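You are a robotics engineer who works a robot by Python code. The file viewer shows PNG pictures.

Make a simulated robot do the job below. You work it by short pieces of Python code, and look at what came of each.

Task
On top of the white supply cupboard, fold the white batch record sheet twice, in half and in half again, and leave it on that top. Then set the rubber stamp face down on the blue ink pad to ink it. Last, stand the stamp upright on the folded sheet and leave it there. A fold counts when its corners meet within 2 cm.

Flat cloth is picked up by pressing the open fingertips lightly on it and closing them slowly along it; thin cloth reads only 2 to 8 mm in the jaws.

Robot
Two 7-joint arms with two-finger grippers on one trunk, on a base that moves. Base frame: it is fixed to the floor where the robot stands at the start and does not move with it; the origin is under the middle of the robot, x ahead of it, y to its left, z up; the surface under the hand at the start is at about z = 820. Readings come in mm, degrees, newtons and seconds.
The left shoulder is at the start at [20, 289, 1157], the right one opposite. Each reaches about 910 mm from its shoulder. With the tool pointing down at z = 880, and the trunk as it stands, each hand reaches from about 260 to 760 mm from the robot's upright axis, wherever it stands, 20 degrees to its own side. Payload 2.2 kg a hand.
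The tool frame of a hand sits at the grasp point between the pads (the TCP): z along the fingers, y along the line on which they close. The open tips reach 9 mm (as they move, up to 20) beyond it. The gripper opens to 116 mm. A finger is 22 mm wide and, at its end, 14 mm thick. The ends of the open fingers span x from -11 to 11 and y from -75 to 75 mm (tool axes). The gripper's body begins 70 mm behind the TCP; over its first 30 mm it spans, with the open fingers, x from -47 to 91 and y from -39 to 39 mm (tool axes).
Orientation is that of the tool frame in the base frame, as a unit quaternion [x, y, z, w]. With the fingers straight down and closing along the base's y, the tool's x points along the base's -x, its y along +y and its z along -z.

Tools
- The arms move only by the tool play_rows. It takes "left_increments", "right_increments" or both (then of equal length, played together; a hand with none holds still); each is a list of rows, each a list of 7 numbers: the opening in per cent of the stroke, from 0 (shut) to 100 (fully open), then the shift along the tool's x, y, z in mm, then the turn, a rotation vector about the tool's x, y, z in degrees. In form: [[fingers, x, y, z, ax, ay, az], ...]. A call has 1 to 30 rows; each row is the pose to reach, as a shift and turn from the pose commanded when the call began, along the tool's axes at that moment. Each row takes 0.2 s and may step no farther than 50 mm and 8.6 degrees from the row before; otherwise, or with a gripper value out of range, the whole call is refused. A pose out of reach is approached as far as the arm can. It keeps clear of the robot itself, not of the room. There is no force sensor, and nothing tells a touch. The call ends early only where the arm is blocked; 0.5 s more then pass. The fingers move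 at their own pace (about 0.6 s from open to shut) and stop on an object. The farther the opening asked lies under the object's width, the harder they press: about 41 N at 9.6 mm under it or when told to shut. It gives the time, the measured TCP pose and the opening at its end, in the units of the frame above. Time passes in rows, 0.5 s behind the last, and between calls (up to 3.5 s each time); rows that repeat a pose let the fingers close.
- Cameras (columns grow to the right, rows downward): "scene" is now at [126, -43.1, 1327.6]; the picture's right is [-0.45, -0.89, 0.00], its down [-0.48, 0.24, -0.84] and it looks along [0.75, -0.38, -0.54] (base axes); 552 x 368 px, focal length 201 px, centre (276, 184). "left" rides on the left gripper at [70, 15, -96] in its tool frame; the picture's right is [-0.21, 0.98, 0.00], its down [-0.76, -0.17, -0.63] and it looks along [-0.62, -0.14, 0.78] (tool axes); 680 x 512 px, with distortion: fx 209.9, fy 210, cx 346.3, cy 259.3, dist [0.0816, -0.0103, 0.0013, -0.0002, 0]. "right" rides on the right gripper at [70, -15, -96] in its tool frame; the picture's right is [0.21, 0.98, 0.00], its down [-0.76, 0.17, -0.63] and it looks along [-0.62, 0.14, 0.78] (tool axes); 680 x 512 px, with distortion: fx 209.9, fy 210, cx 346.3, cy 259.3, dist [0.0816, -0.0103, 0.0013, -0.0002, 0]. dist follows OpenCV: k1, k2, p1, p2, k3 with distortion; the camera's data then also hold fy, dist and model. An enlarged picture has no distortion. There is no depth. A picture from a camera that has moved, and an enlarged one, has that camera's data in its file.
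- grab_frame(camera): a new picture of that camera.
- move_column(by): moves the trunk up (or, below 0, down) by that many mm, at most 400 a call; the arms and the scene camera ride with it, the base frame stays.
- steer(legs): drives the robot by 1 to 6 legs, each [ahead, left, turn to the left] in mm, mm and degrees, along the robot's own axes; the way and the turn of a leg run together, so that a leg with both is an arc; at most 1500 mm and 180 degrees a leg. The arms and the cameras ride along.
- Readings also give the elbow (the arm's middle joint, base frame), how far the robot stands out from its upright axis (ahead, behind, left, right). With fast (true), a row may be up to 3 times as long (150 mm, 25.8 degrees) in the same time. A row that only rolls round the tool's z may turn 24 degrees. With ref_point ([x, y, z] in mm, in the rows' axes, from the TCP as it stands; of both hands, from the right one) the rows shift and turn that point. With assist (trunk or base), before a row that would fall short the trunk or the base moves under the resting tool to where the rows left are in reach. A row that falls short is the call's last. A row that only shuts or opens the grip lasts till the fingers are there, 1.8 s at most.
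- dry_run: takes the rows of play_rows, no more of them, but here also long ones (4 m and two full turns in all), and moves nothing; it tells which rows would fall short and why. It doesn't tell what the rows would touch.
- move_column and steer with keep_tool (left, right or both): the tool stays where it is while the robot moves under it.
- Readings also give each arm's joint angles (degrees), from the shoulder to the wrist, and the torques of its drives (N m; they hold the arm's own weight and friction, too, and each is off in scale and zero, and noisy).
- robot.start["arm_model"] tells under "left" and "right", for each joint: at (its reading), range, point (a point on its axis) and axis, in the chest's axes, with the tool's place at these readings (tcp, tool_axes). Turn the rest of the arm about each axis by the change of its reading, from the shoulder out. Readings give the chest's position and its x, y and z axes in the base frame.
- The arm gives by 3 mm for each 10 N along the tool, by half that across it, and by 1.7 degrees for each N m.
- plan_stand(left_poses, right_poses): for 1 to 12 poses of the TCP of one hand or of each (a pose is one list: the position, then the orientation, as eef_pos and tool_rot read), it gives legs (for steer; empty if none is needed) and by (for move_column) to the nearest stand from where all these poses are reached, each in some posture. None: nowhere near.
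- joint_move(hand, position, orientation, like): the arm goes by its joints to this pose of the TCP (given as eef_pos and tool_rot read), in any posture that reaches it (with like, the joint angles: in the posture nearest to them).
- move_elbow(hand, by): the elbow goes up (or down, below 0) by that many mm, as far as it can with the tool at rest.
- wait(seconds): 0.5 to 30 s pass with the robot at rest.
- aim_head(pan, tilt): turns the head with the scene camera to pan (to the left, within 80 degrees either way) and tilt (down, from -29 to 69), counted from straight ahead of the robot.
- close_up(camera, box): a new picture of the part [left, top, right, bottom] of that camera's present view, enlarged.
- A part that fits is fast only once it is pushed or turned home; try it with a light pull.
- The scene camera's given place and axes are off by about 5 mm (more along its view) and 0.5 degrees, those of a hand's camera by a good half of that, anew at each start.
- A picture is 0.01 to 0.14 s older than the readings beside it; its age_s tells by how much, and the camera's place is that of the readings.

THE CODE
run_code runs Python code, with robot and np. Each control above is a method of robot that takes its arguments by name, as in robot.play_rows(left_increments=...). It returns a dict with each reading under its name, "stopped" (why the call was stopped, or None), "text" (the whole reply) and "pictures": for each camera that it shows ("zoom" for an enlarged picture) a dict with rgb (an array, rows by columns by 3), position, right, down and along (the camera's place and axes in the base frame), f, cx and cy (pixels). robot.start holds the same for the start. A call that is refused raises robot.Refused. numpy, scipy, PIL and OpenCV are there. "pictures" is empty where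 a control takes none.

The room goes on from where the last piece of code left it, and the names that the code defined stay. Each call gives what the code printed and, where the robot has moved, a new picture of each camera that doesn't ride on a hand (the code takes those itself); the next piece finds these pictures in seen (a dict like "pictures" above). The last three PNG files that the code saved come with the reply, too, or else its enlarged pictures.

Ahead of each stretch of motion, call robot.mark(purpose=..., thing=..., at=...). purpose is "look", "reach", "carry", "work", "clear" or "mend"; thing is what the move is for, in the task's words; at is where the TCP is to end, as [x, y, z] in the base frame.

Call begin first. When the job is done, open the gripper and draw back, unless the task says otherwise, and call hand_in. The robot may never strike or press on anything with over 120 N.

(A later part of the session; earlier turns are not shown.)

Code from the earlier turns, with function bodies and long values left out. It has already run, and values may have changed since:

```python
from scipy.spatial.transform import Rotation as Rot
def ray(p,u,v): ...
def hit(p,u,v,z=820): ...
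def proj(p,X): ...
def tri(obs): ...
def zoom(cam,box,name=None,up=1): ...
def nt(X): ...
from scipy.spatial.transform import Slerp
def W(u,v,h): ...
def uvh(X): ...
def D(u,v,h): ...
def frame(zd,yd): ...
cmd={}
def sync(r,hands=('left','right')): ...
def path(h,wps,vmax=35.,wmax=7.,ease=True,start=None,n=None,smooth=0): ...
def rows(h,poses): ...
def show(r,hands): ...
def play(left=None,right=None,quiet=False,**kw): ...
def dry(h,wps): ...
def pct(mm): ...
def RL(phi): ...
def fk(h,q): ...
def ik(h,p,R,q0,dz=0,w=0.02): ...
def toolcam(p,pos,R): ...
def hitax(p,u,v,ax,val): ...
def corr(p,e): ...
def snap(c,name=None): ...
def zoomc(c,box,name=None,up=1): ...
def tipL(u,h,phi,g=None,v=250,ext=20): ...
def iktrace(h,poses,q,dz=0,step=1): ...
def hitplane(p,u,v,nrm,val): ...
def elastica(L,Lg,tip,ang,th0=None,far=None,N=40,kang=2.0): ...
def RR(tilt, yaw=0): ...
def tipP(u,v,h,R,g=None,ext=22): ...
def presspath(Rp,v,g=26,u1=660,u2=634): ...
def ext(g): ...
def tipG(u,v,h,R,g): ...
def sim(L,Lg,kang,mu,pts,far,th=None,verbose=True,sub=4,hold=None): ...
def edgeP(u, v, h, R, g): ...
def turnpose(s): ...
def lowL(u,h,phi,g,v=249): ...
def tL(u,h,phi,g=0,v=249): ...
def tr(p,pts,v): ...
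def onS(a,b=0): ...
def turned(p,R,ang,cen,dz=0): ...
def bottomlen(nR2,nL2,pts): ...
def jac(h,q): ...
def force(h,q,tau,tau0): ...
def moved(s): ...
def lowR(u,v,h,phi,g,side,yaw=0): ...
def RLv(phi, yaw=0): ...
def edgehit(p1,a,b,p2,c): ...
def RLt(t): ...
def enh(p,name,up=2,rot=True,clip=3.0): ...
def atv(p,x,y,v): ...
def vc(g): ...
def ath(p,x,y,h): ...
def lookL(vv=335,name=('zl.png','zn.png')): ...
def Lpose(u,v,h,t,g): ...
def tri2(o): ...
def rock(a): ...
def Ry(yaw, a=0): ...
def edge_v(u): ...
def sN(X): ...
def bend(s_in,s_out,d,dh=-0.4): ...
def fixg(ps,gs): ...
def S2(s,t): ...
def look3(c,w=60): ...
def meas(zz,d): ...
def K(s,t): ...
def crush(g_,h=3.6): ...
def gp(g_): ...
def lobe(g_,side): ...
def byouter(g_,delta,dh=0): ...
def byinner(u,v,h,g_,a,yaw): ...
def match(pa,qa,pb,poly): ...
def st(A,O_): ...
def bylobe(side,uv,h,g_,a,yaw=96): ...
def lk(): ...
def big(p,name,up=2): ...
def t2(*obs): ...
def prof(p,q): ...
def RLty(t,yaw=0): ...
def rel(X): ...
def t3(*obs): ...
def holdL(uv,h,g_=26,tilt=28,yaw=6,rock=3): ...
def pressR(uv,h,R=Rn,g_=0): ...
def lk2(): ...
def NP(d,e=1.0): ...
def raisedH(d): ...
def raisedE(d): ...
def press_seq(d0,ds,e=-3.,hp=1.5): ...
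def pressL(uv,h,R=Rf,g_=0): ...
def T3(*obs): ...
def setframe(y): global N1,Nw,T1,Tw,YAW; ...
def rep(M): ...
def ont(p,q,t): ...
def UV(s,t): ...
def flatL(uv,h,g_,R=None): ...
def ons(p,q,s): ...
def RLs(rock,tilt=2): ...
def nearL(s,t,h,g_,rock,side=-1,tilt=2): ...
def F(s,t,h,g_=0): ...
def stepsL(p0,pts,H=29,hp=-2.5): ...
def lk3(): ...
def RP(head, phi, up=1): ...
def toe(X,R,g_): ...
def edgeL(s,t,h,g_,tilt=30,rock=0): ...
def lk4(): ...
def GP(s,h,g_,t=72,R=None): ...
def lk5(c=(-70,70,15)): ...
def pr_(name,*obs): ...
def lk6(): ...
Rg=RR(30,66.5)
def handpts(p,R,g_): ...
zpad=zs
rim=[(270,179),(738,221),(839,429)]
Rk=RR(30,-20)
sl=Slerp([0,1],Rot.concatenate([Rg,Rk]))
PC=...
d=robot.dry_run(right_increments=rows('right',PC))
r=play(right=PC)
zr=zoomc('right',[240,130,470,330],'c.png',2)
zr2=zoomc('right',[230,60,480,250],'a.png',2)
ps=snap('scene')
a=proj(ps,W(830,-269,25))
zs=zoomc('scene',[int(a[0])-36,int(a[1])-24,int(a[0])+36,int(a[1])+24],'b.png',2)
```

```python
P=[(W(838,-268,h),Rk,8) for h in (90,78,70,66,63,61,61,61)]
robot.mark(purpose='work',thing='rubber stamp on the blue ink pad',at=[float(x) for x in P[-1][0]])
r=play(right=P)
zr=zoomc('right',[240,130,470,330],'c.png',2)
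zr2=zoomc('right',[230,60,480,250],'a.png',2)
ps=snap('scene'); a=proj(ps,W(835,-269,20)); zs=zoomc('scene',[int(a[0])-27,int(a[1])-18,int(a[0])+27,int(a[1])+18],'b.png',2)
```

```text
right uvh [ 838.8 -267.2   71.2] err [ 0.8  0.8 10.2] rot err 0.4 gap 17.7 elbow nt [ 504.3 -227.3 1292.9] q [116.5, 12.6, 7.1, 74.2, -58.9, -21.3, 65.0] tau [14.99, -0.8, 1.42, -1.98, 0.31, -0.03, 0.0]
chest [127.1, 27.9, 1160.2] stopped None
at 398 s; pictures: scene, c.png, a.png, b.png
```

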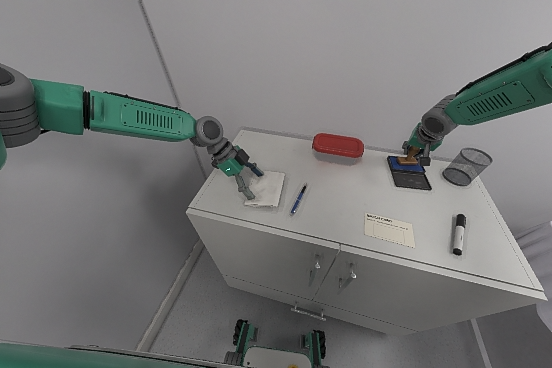

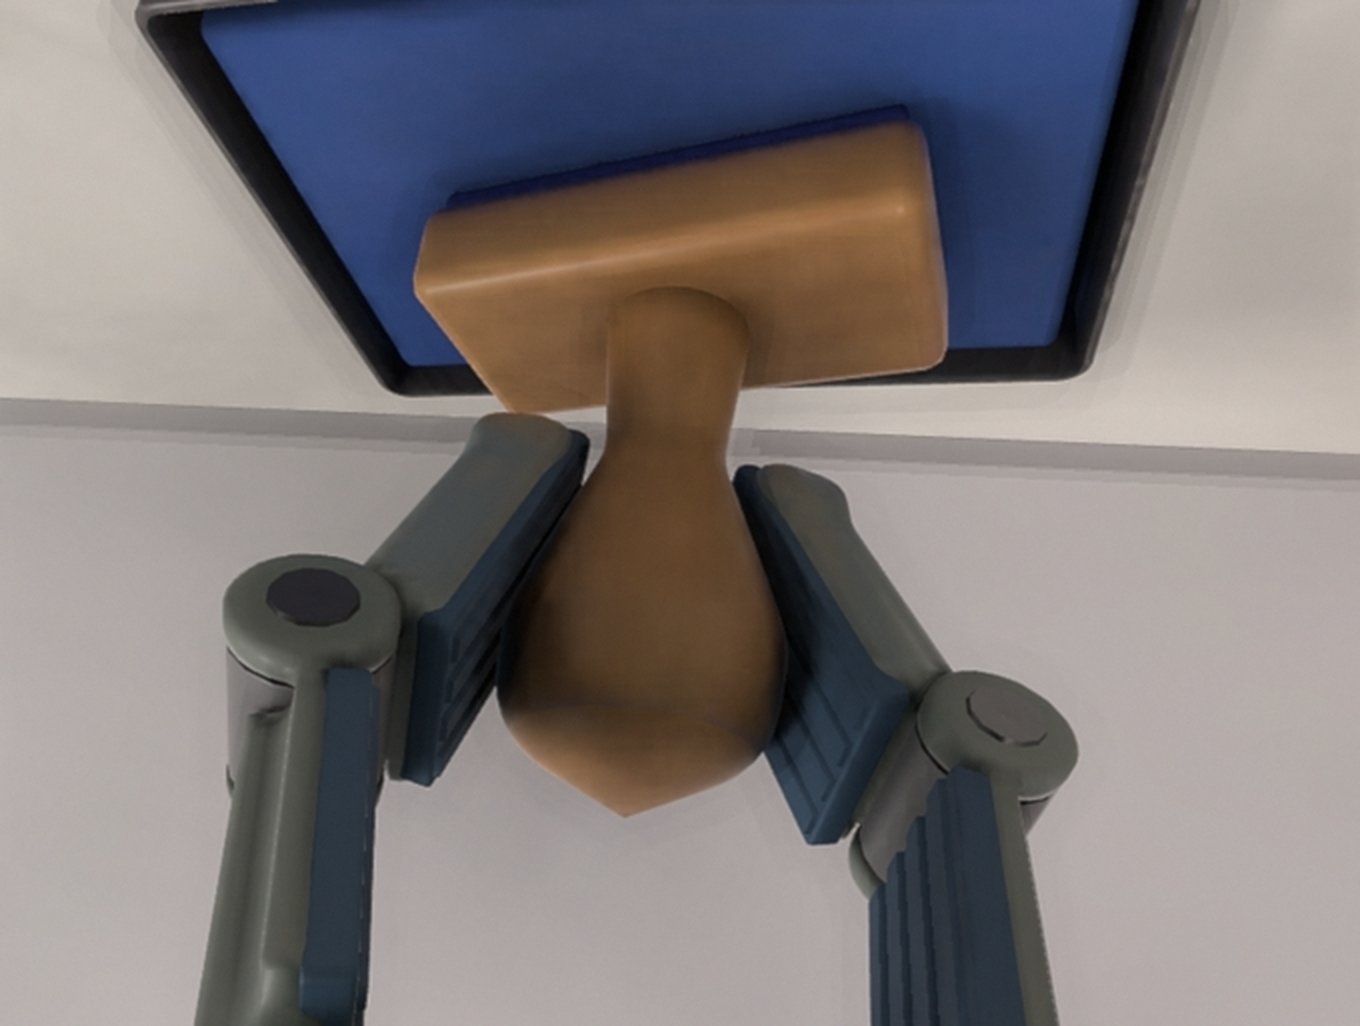

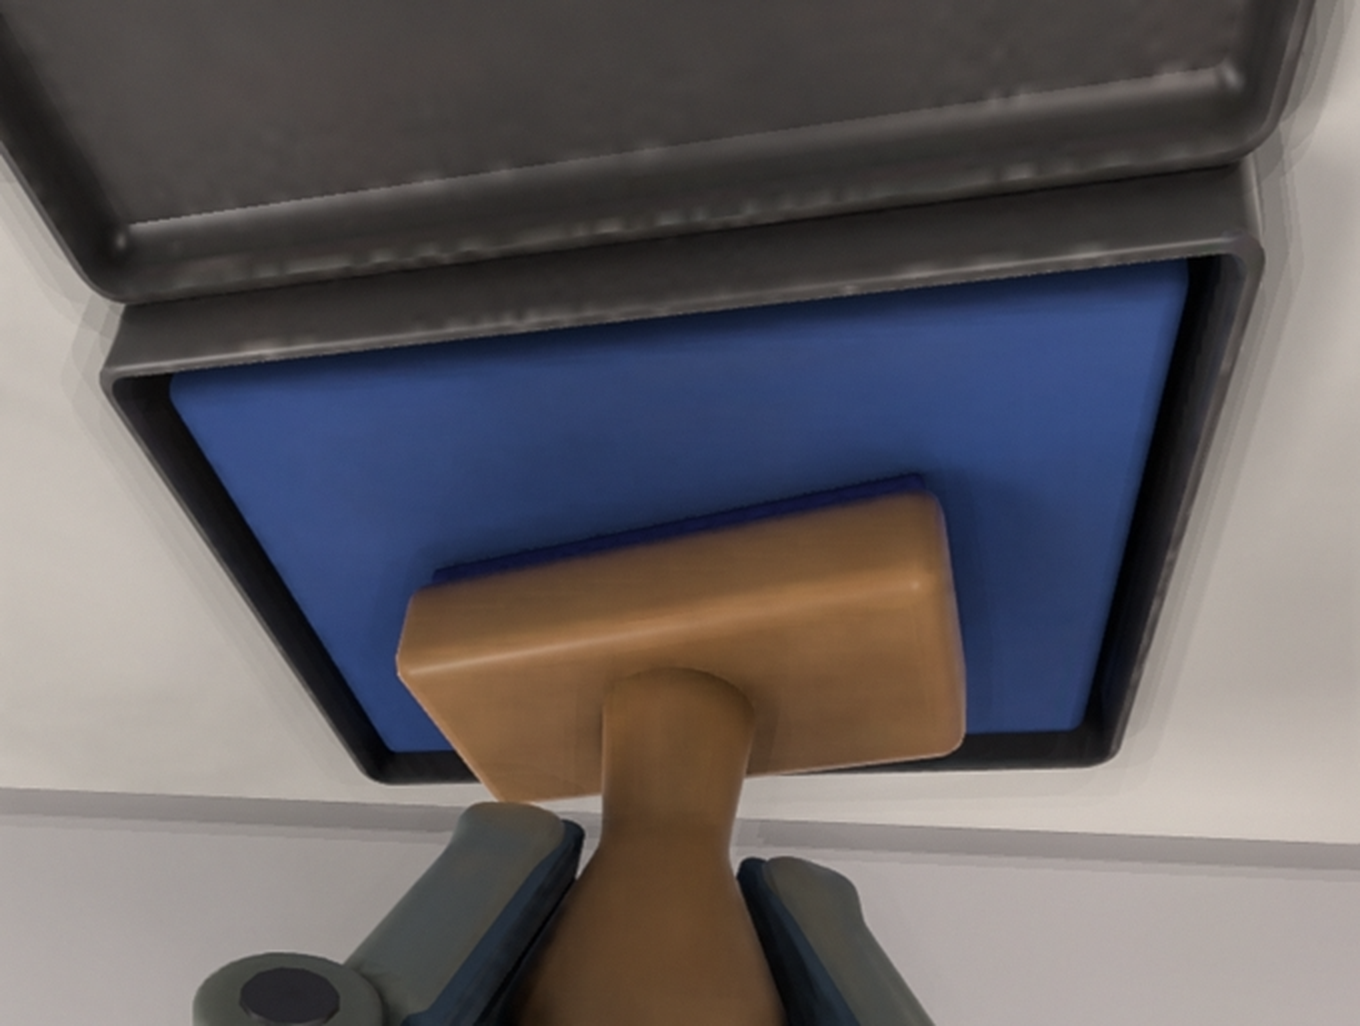

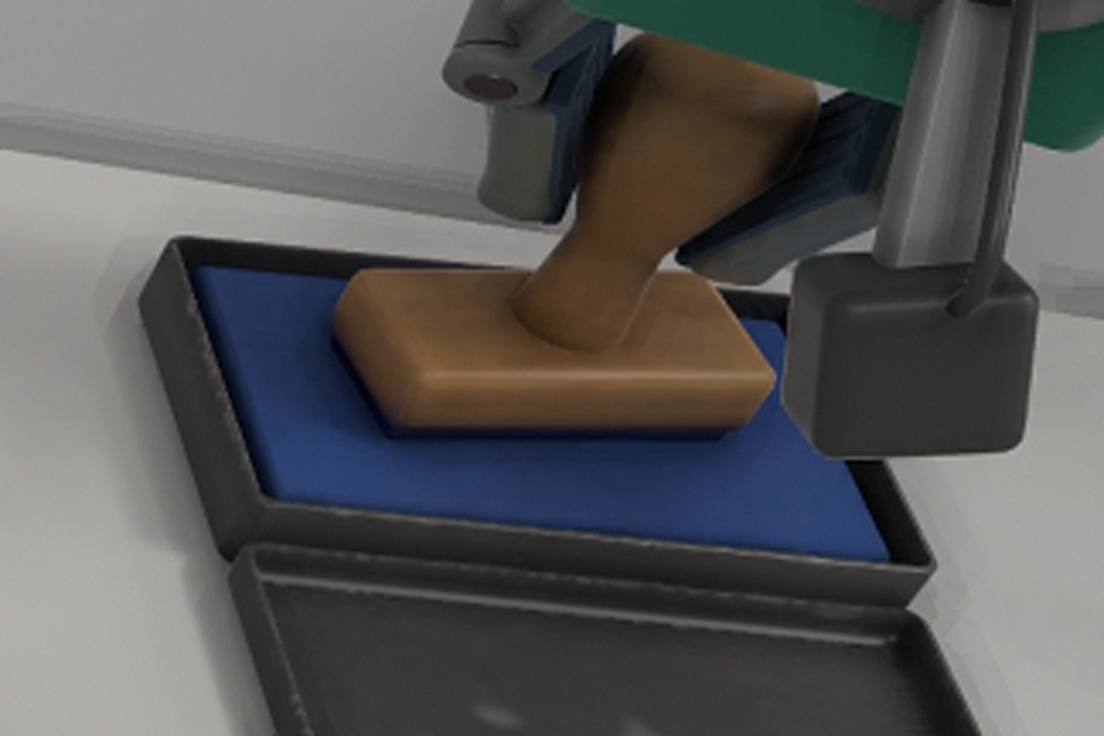

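```python
Rs=RR(30,60); XS=W(636,213,61)
sl=Slerp([0,1],Rot.concatenate([Rk,Rs]))
PD=path('right',[(W(836,-267,100),Rk,8),(W(785,-240,114),sl(0.12),8),(W(712,-150,116),sl(0.36),8),(W(655,30,112),sl(0.76),8),(W(637,170,102),sl(0.98),8),(W(636,213,82),Rs,8)],vmax=38,wmax=7.5,smooth=1)
d=robot.dry_run(right_increments=rows('right',PD+[(XS,Rs,8)])); print(len(PD),d['text'][:200])
iktrace('right',PD+[(XS,Rs,8)],np.array([116.5, 12.6, 7.1, 74.2, -58.9, -21.3, 65.0]),step=3)
print([np.round(uvh(p[0])).tolist() for p in PD])
def cloud(p,R,g_):
    w=g_*1.16/2; e=ext(g_); pts=[]
    for sy in (-1,1):
        for sx in (-11,0,11):
            for f in np.linspace(0,1,8):
                pts+= [[sx,sy*(w+f*10),e-38*f],[sx,sy*(w+14+f*16),e-38*f]]
                yk=w+20; pts+=[[sx,sy*(yk+(22-yk)*f+8),e-38+(-70-e+38)*f],[sx,sy*(yk+(22-yk)*f-8),e-38+(-70-e+38)*f]]
    for x in np.linspace(-47,25,8):
        for y in np.linspace(-39,39,8):
            for z in np.linspace(-70,-140,8): pts.append([x,y,z])
    for z in np.linspace(-130,-300,12):
        for a in np.linspace(0,6.28,16): pts.append([55*np.cos(a),55*np.sin(a),z])
    return p+R.apply(np.array(pts))
from scipy.spatial import cKDTree
KL=cKDTree(cloud(*cmd['left']))
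for nm,pz in (('last',PD[-1]),('down',(XS,Rs,15)),('open',(XS,Rs,42)),('back',(XS-40*Rs.apply([0,0,1]),Rs,45))):
    print(nm,round(KL.query(cloud(*pz))[0].min(),1))
blk=np.array([W(636+a,213+b,h) for a in np.linspace(-30.5,30.5,7) for b in (-14,0,14) for h in (6,14,24,35,45)])
print('block',round(KL.query(blk)[0].min(),1))
```

```text
18 every row is in reach
0 [117.3  12.9   7.8  74.2 -58.4 -22.9  64.1] 0.0 [ 502.1 -229.3 1292.7]
3 [129.3   9.2   3.7  93.5 -64.3 -12.2  65.5] 0.0 [ 467.1 -213.7 1360.8]
6 [135.2  -4.5  -0.4 107.2 -65.8   5.   64.7] 0.0 [ 434.3 -133.1 1392.8]
9 [136.5 -10.1   7.  109.1 -70.2   8.7  60.5] 0.0 [ 419.3  -95.8 1395.5]
12 [135.4 -15.4  14.9 104.4 -92.1   9.8  75.1] 0.0 [ 411.6  -59.2 1384.1]
15 [ 131.   -23.    19.4   92.3 -121.6   13.4  100.7] 0.0 [ 407.   -12.2 1352.2]
18 [ 122.4  -23.    24.1   84.5 -154.5    8.9  129.6] 0.0 [ 431.4   -6.3 1309.7]
[[836.0, -267.0, 78.0], [825.0, -261.0, 97.0], [801.0, -247.0, 109.0], [775.0, -224.0, 113.0], [751.0, -198.0, 115.0], [729.0, -170.0, 115.0], [711.0, -139.0, 116.0], [698.0, -106.0, 115.0], [687.0, -72.0, 114.0], [677.0, -38.0, 114.0], [666.0, -4.0, 113.0], [656.0, 31.0, 112.0], [650.0, 66.0, 109.0], [646.0, 102.0, 107.0], [641.0, 137.0, 104.0], [638.0, 170.0, 99.0], [636.0, 196.0, 90.0], [636.0, 213.0, 82.0]]
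last 13.0
down 21.7
open 10.7
back 17.1
block 9.0
at 398 s; pictures: scene
```

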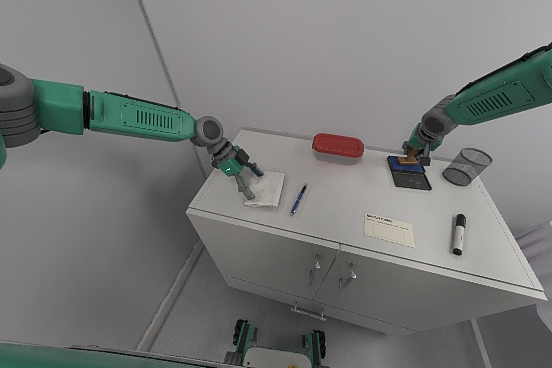

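```python
Rs=RR(30,62); XS=W(636,211,61)
sl=Slerp([0,1],Rot.concatenate([Rk,Rs]))
PD=[(W(838,-268,72),Rk,8)]+path('right',[(W(837,-268,102),Rk,8),(W(785,-240,114),sl(0.14),8),(W(712,-150,114),sl(0.42),8),(W(655,30,108),sl(0.82),8),(W(637,160,98),sl(1),8),(W(636,209,80),Rs,8)],start=(W(838,-268,72),Rk,8),vmax=38,wmax=7.5,smooth=1)
d=robot.dry_run(right_increments=rows('right',PD)); print(len(PD),d['text'][:200])
print([np.round(uvh(p[0])).tolist() for p in PD[:4]], [round(KL.query(cloud(*pz))[0].min()) for pz in PD[-3:]])
assert 'every row is in reach' in d['text']
robot.mark(purpose='carry',thing='rubber stamp',at=[float(x) for x in XS])
r=play(right=PD)
print('left',np.round(uvh(np.array(r['left_eef_pos'])),1))
zs,za=lk6()
zr=zoomc('right',[210,80,500,310],'c.png',2)
```

```text
18 every row is in reach
[[838.0, -268.0, 72.0], [834.0, -266.0, 88.0], [818.0, -258.0, 103.0], [792.0, -240.0, 111.0]] [57, 33, 18]
right uvh [635.1 209.6  80.5] err [-0.9  0.6  0.5] rot err 0.3 gap 17.7 elbow nt [ 483.9  -87.6 1295.3] q [115.4, -7.1, 42.4, 87.3, -68.2, -17.8, 24.4] tau [22.86, 4.66, 6.22, -5.19, -0.13, 0.74, 0.06]
chest [130.3, 28.8, 1159.8] stopped None
left [632.3 235.9  28. ]
at 403 s; pictures: scene, b.png, a.png, c.png
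```

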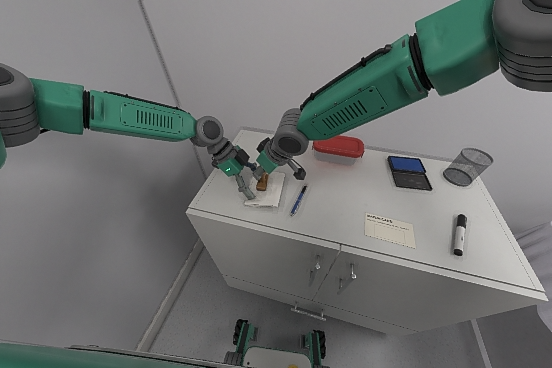

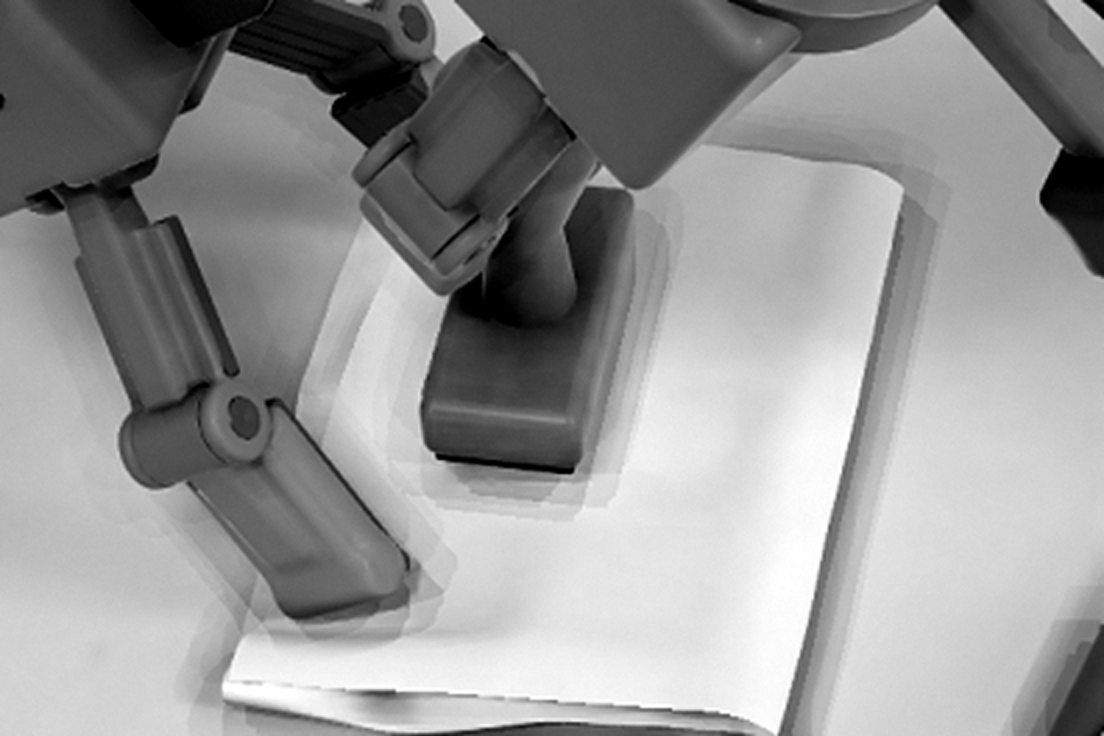

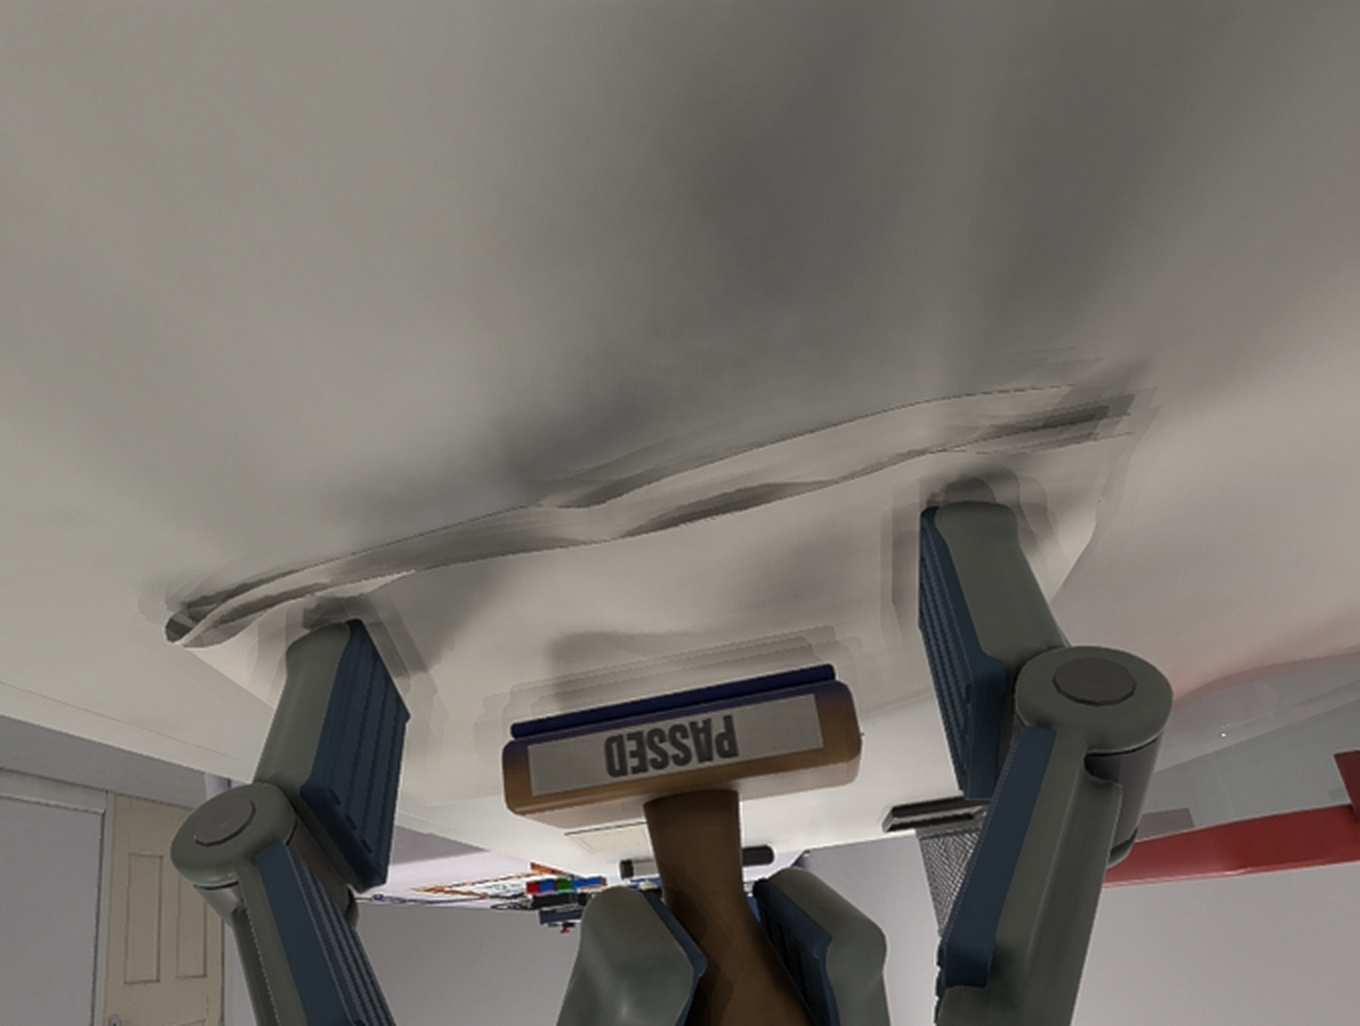

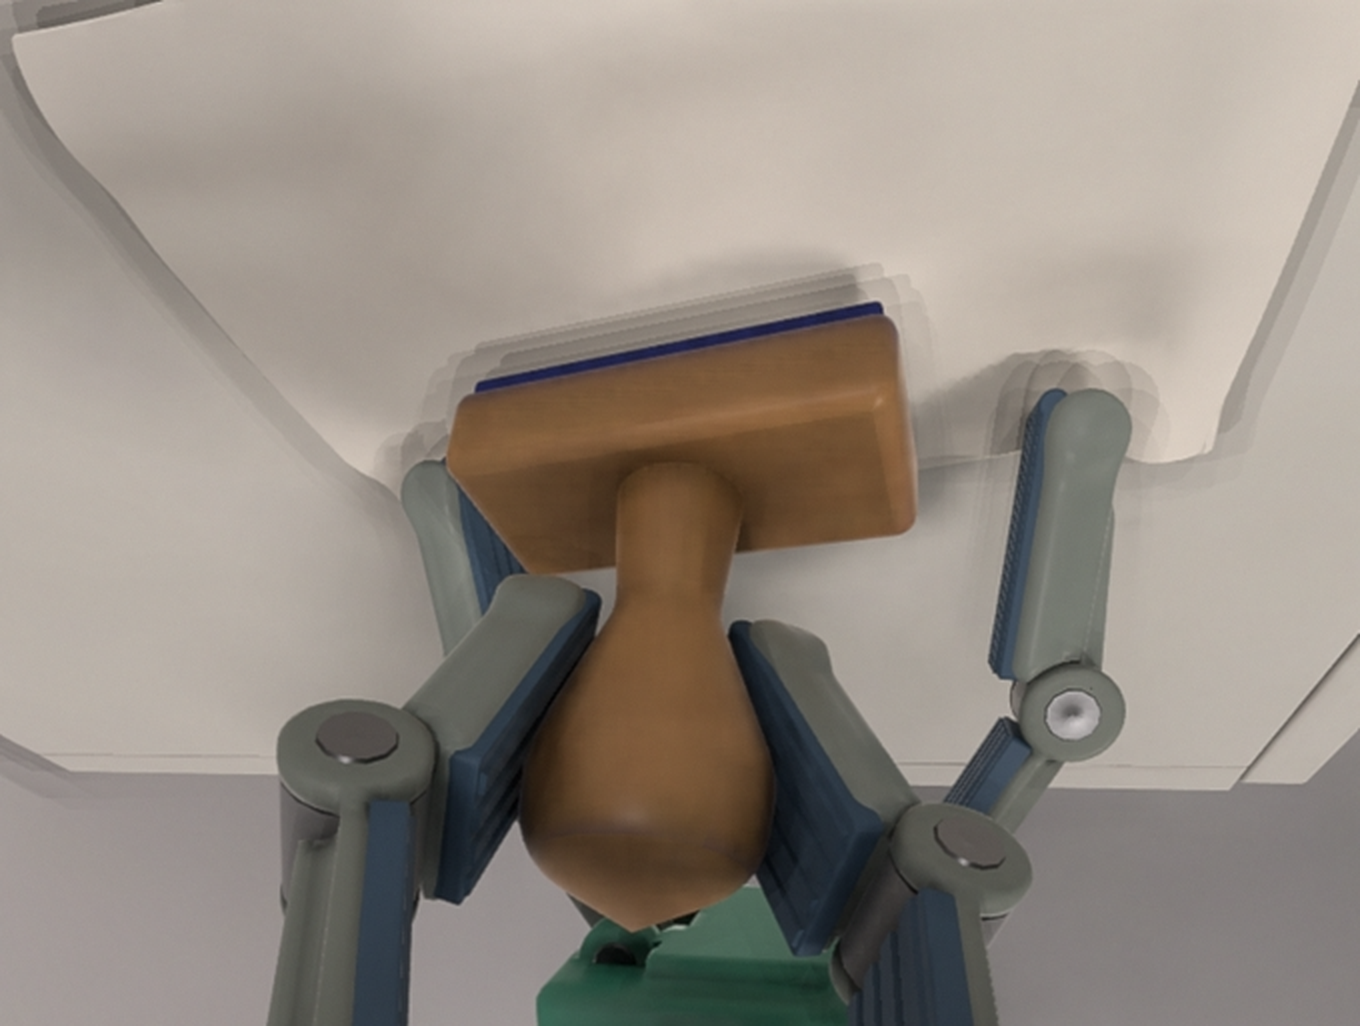

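```python
P=[(W(637,211,h),Rs,8) for h in (74,68,64,62,61)]
robot.mark(purpose='carry',thing='rubber stamp',at=[float(x) for x in P[-1][0]])
r=play(right=P)
print('left',np.round(uvh(np.array(r['left_eef_pos'])),1))
zs,za=lk6()
zr=zoomc('right',[200,30,510,280],'c.png',2)
```

```text
right uvh [636.8 211.4  61.8] err [-0.2  0.4  0.8] rot err 0.3 gap 17.7 elbow nt [ 486.8  -80.4 1281.3] q [113.7, -8.5, 40.8, 85.8, -68.6, -16.2, 24.8] tau [22.72, 3.67, 5.13, -4.66, -0.28, 0.64, 0.11]
chest [130.2, 28.8, 1159.8] stopped None
left [632.4 235.9  27.9]
at 405 s; pictures: scene, b.png, a.png, c.png
```

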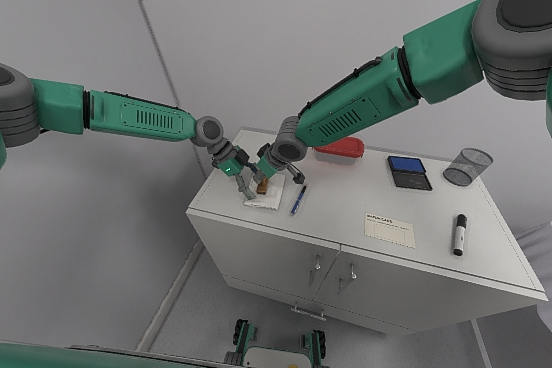

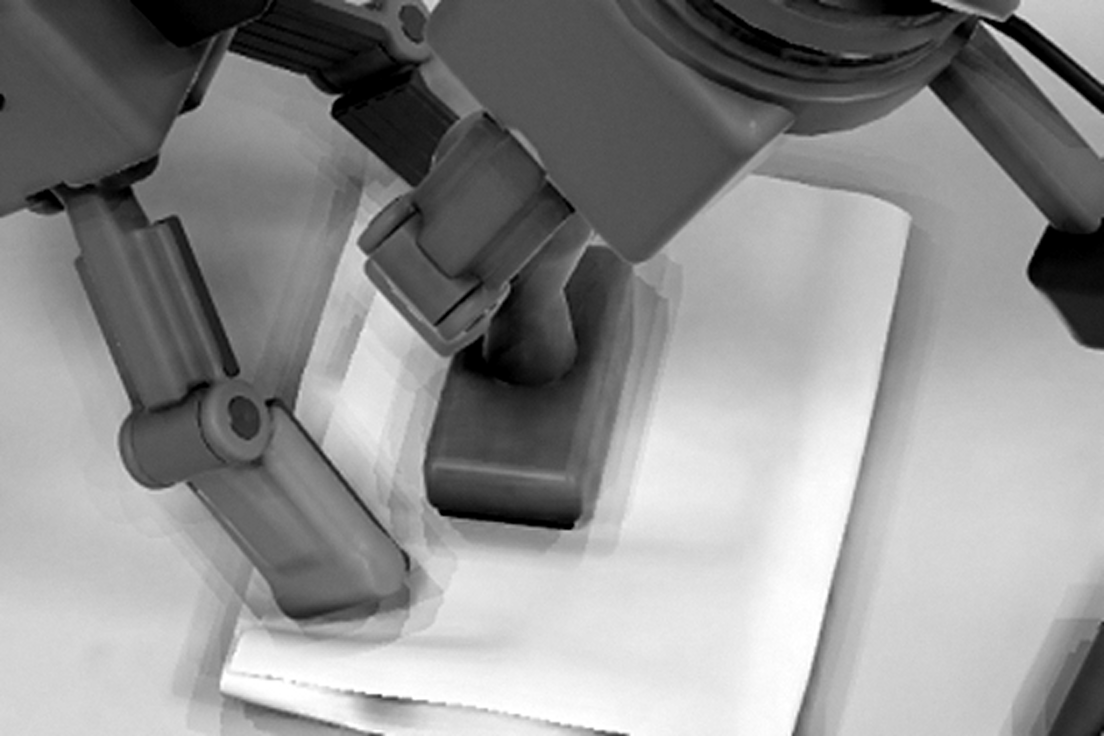

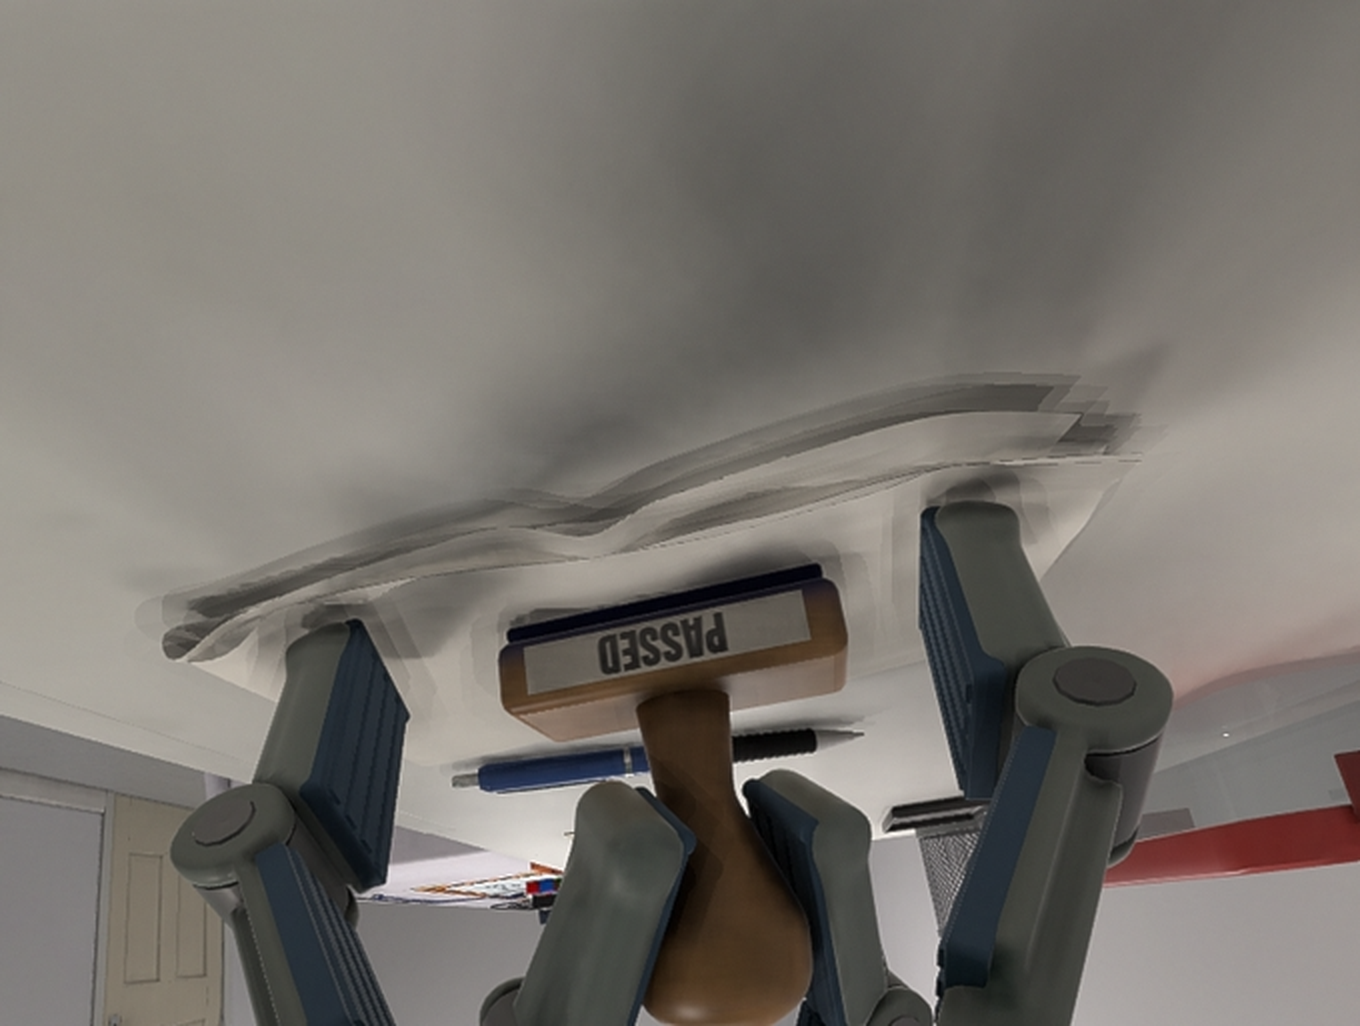

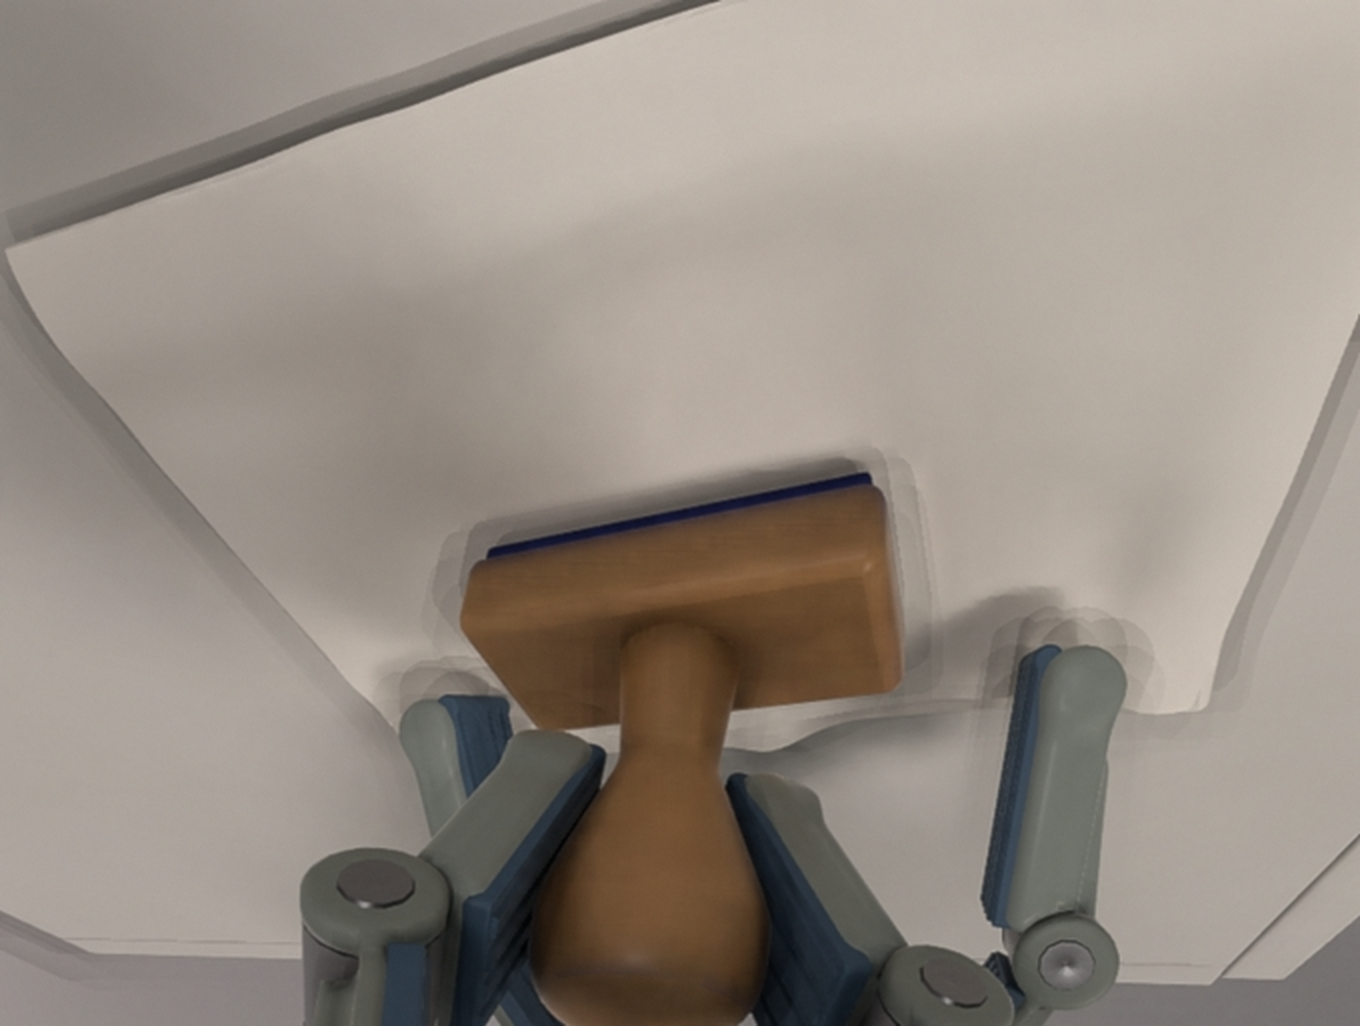

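```python
pl=snap('left'); a=proj(pl,W(699,246,9))
za=zoomc('left',[int(a[0])-26,int(a[1])-20,int(a[0])+26,int(a[1])+19],'a.png',2); enh(za,'a.png')
a=proj(pl,W(637,222,8))
zb=zoomc('left',[int(a[0])-52,int(a[1])-40,int(a[0])+52,int(a[1])+38],'b.png',2)
```

```text
at 405 s; pictures: a.png, b.png
```

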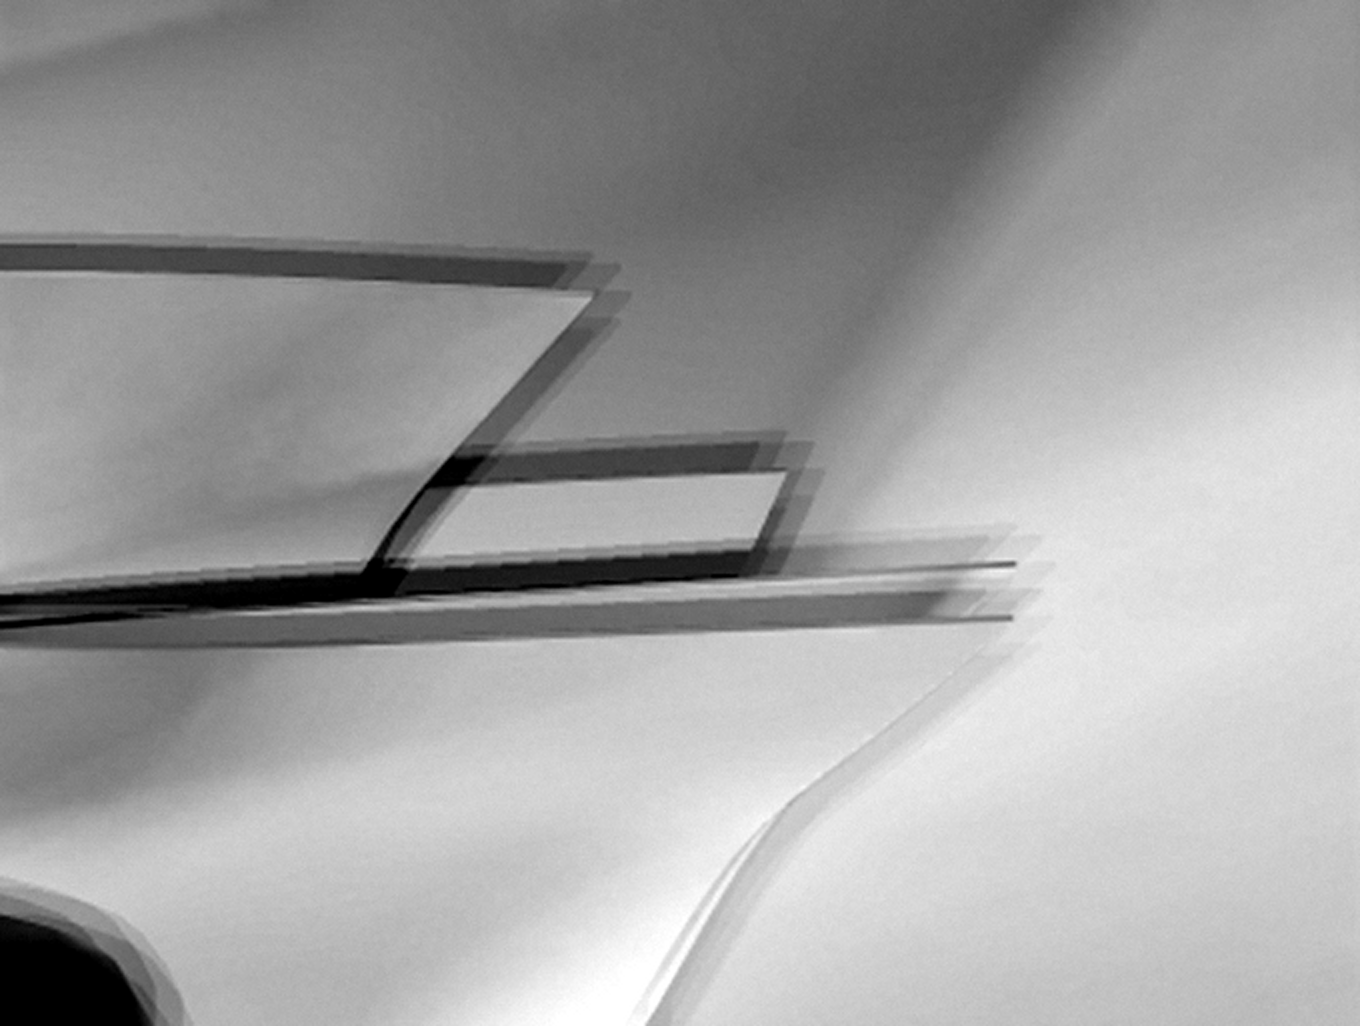

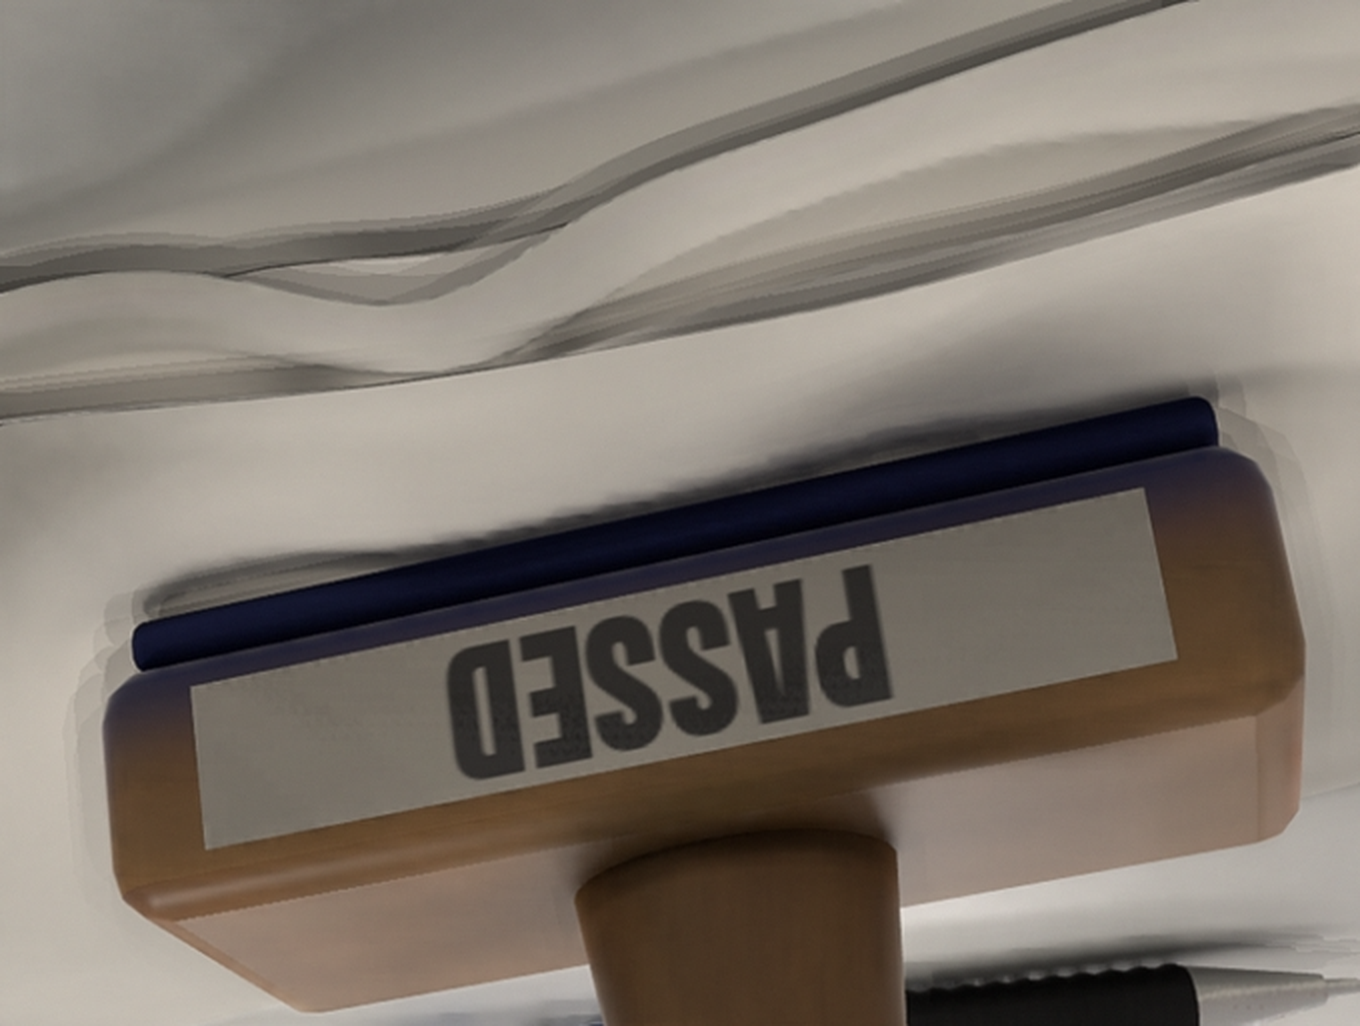

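```python
pl_,Rl,gl=cmd['left']
PL=path('left',[(pl_+D(0,5,12),Rl,gl),(pl_+D(0,42,30),Rl,gl)],vmax=16,smooth=1)
d=robot.dry_run(left_increments=rows('left',PL)); print(len(PL),d['text'][:200])
robot.mark(purpose='clear',thing='batch record sheet',at=[float(x) for x in PL[-1][0]])
r=play(left=PL)
print('right',np.round(uvh(np.array(r['right_eef_pos'])),1))
pl=snap('left'); a=proj(pl,W(699,246,12))
zc1=zoomc('left',[int(a[0])-22,int(a[1])-17,int(a[0])+22,int(a[1])+16],'a.png',2); enh(zc1,'a.png')
Q=np.array([proj(pl,W(u,v,h)) for u,v,h in [(545,262,0),(720,262,0),(637,211,85),(550,150,10),(715,150,10)]])
zb=zoomc('left',[int(Q[:,0].min())-6,int(Q[:,1].min())-10,int(Q[:,0].max())+6,int(Q[:,1].max())+6],'c.png',2)
ps=snap('scene'); a=proj(ps,W(635,205,15))
zs=zoomc('scene',[int(a[0])-36,int(a[1])-22,int(a[0])+36,int(a[1])+26],'b.png',2); enh(zs,'b.png')
```

```text
5 every row is in reach
left uvh [632.5 279.3  56. ] err [ 0.2 -0.6 -2.1] rot err 0.3 gap 85.5 elbow nt [ 349.8  610.5 1198.3] q [99.9, 37.0, 56.4, 89.7, -43.4, -43.9, -71.2] tau [26.52, -1.06, 4.58, -1.25, 0.3, 0.22, -0.36]
chest [130.3, 29.2, 1159.8] stopped None
right [636.3 211.3  61.5]
at 406 s; pictures: scene, a.png, c.png, b.png
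```

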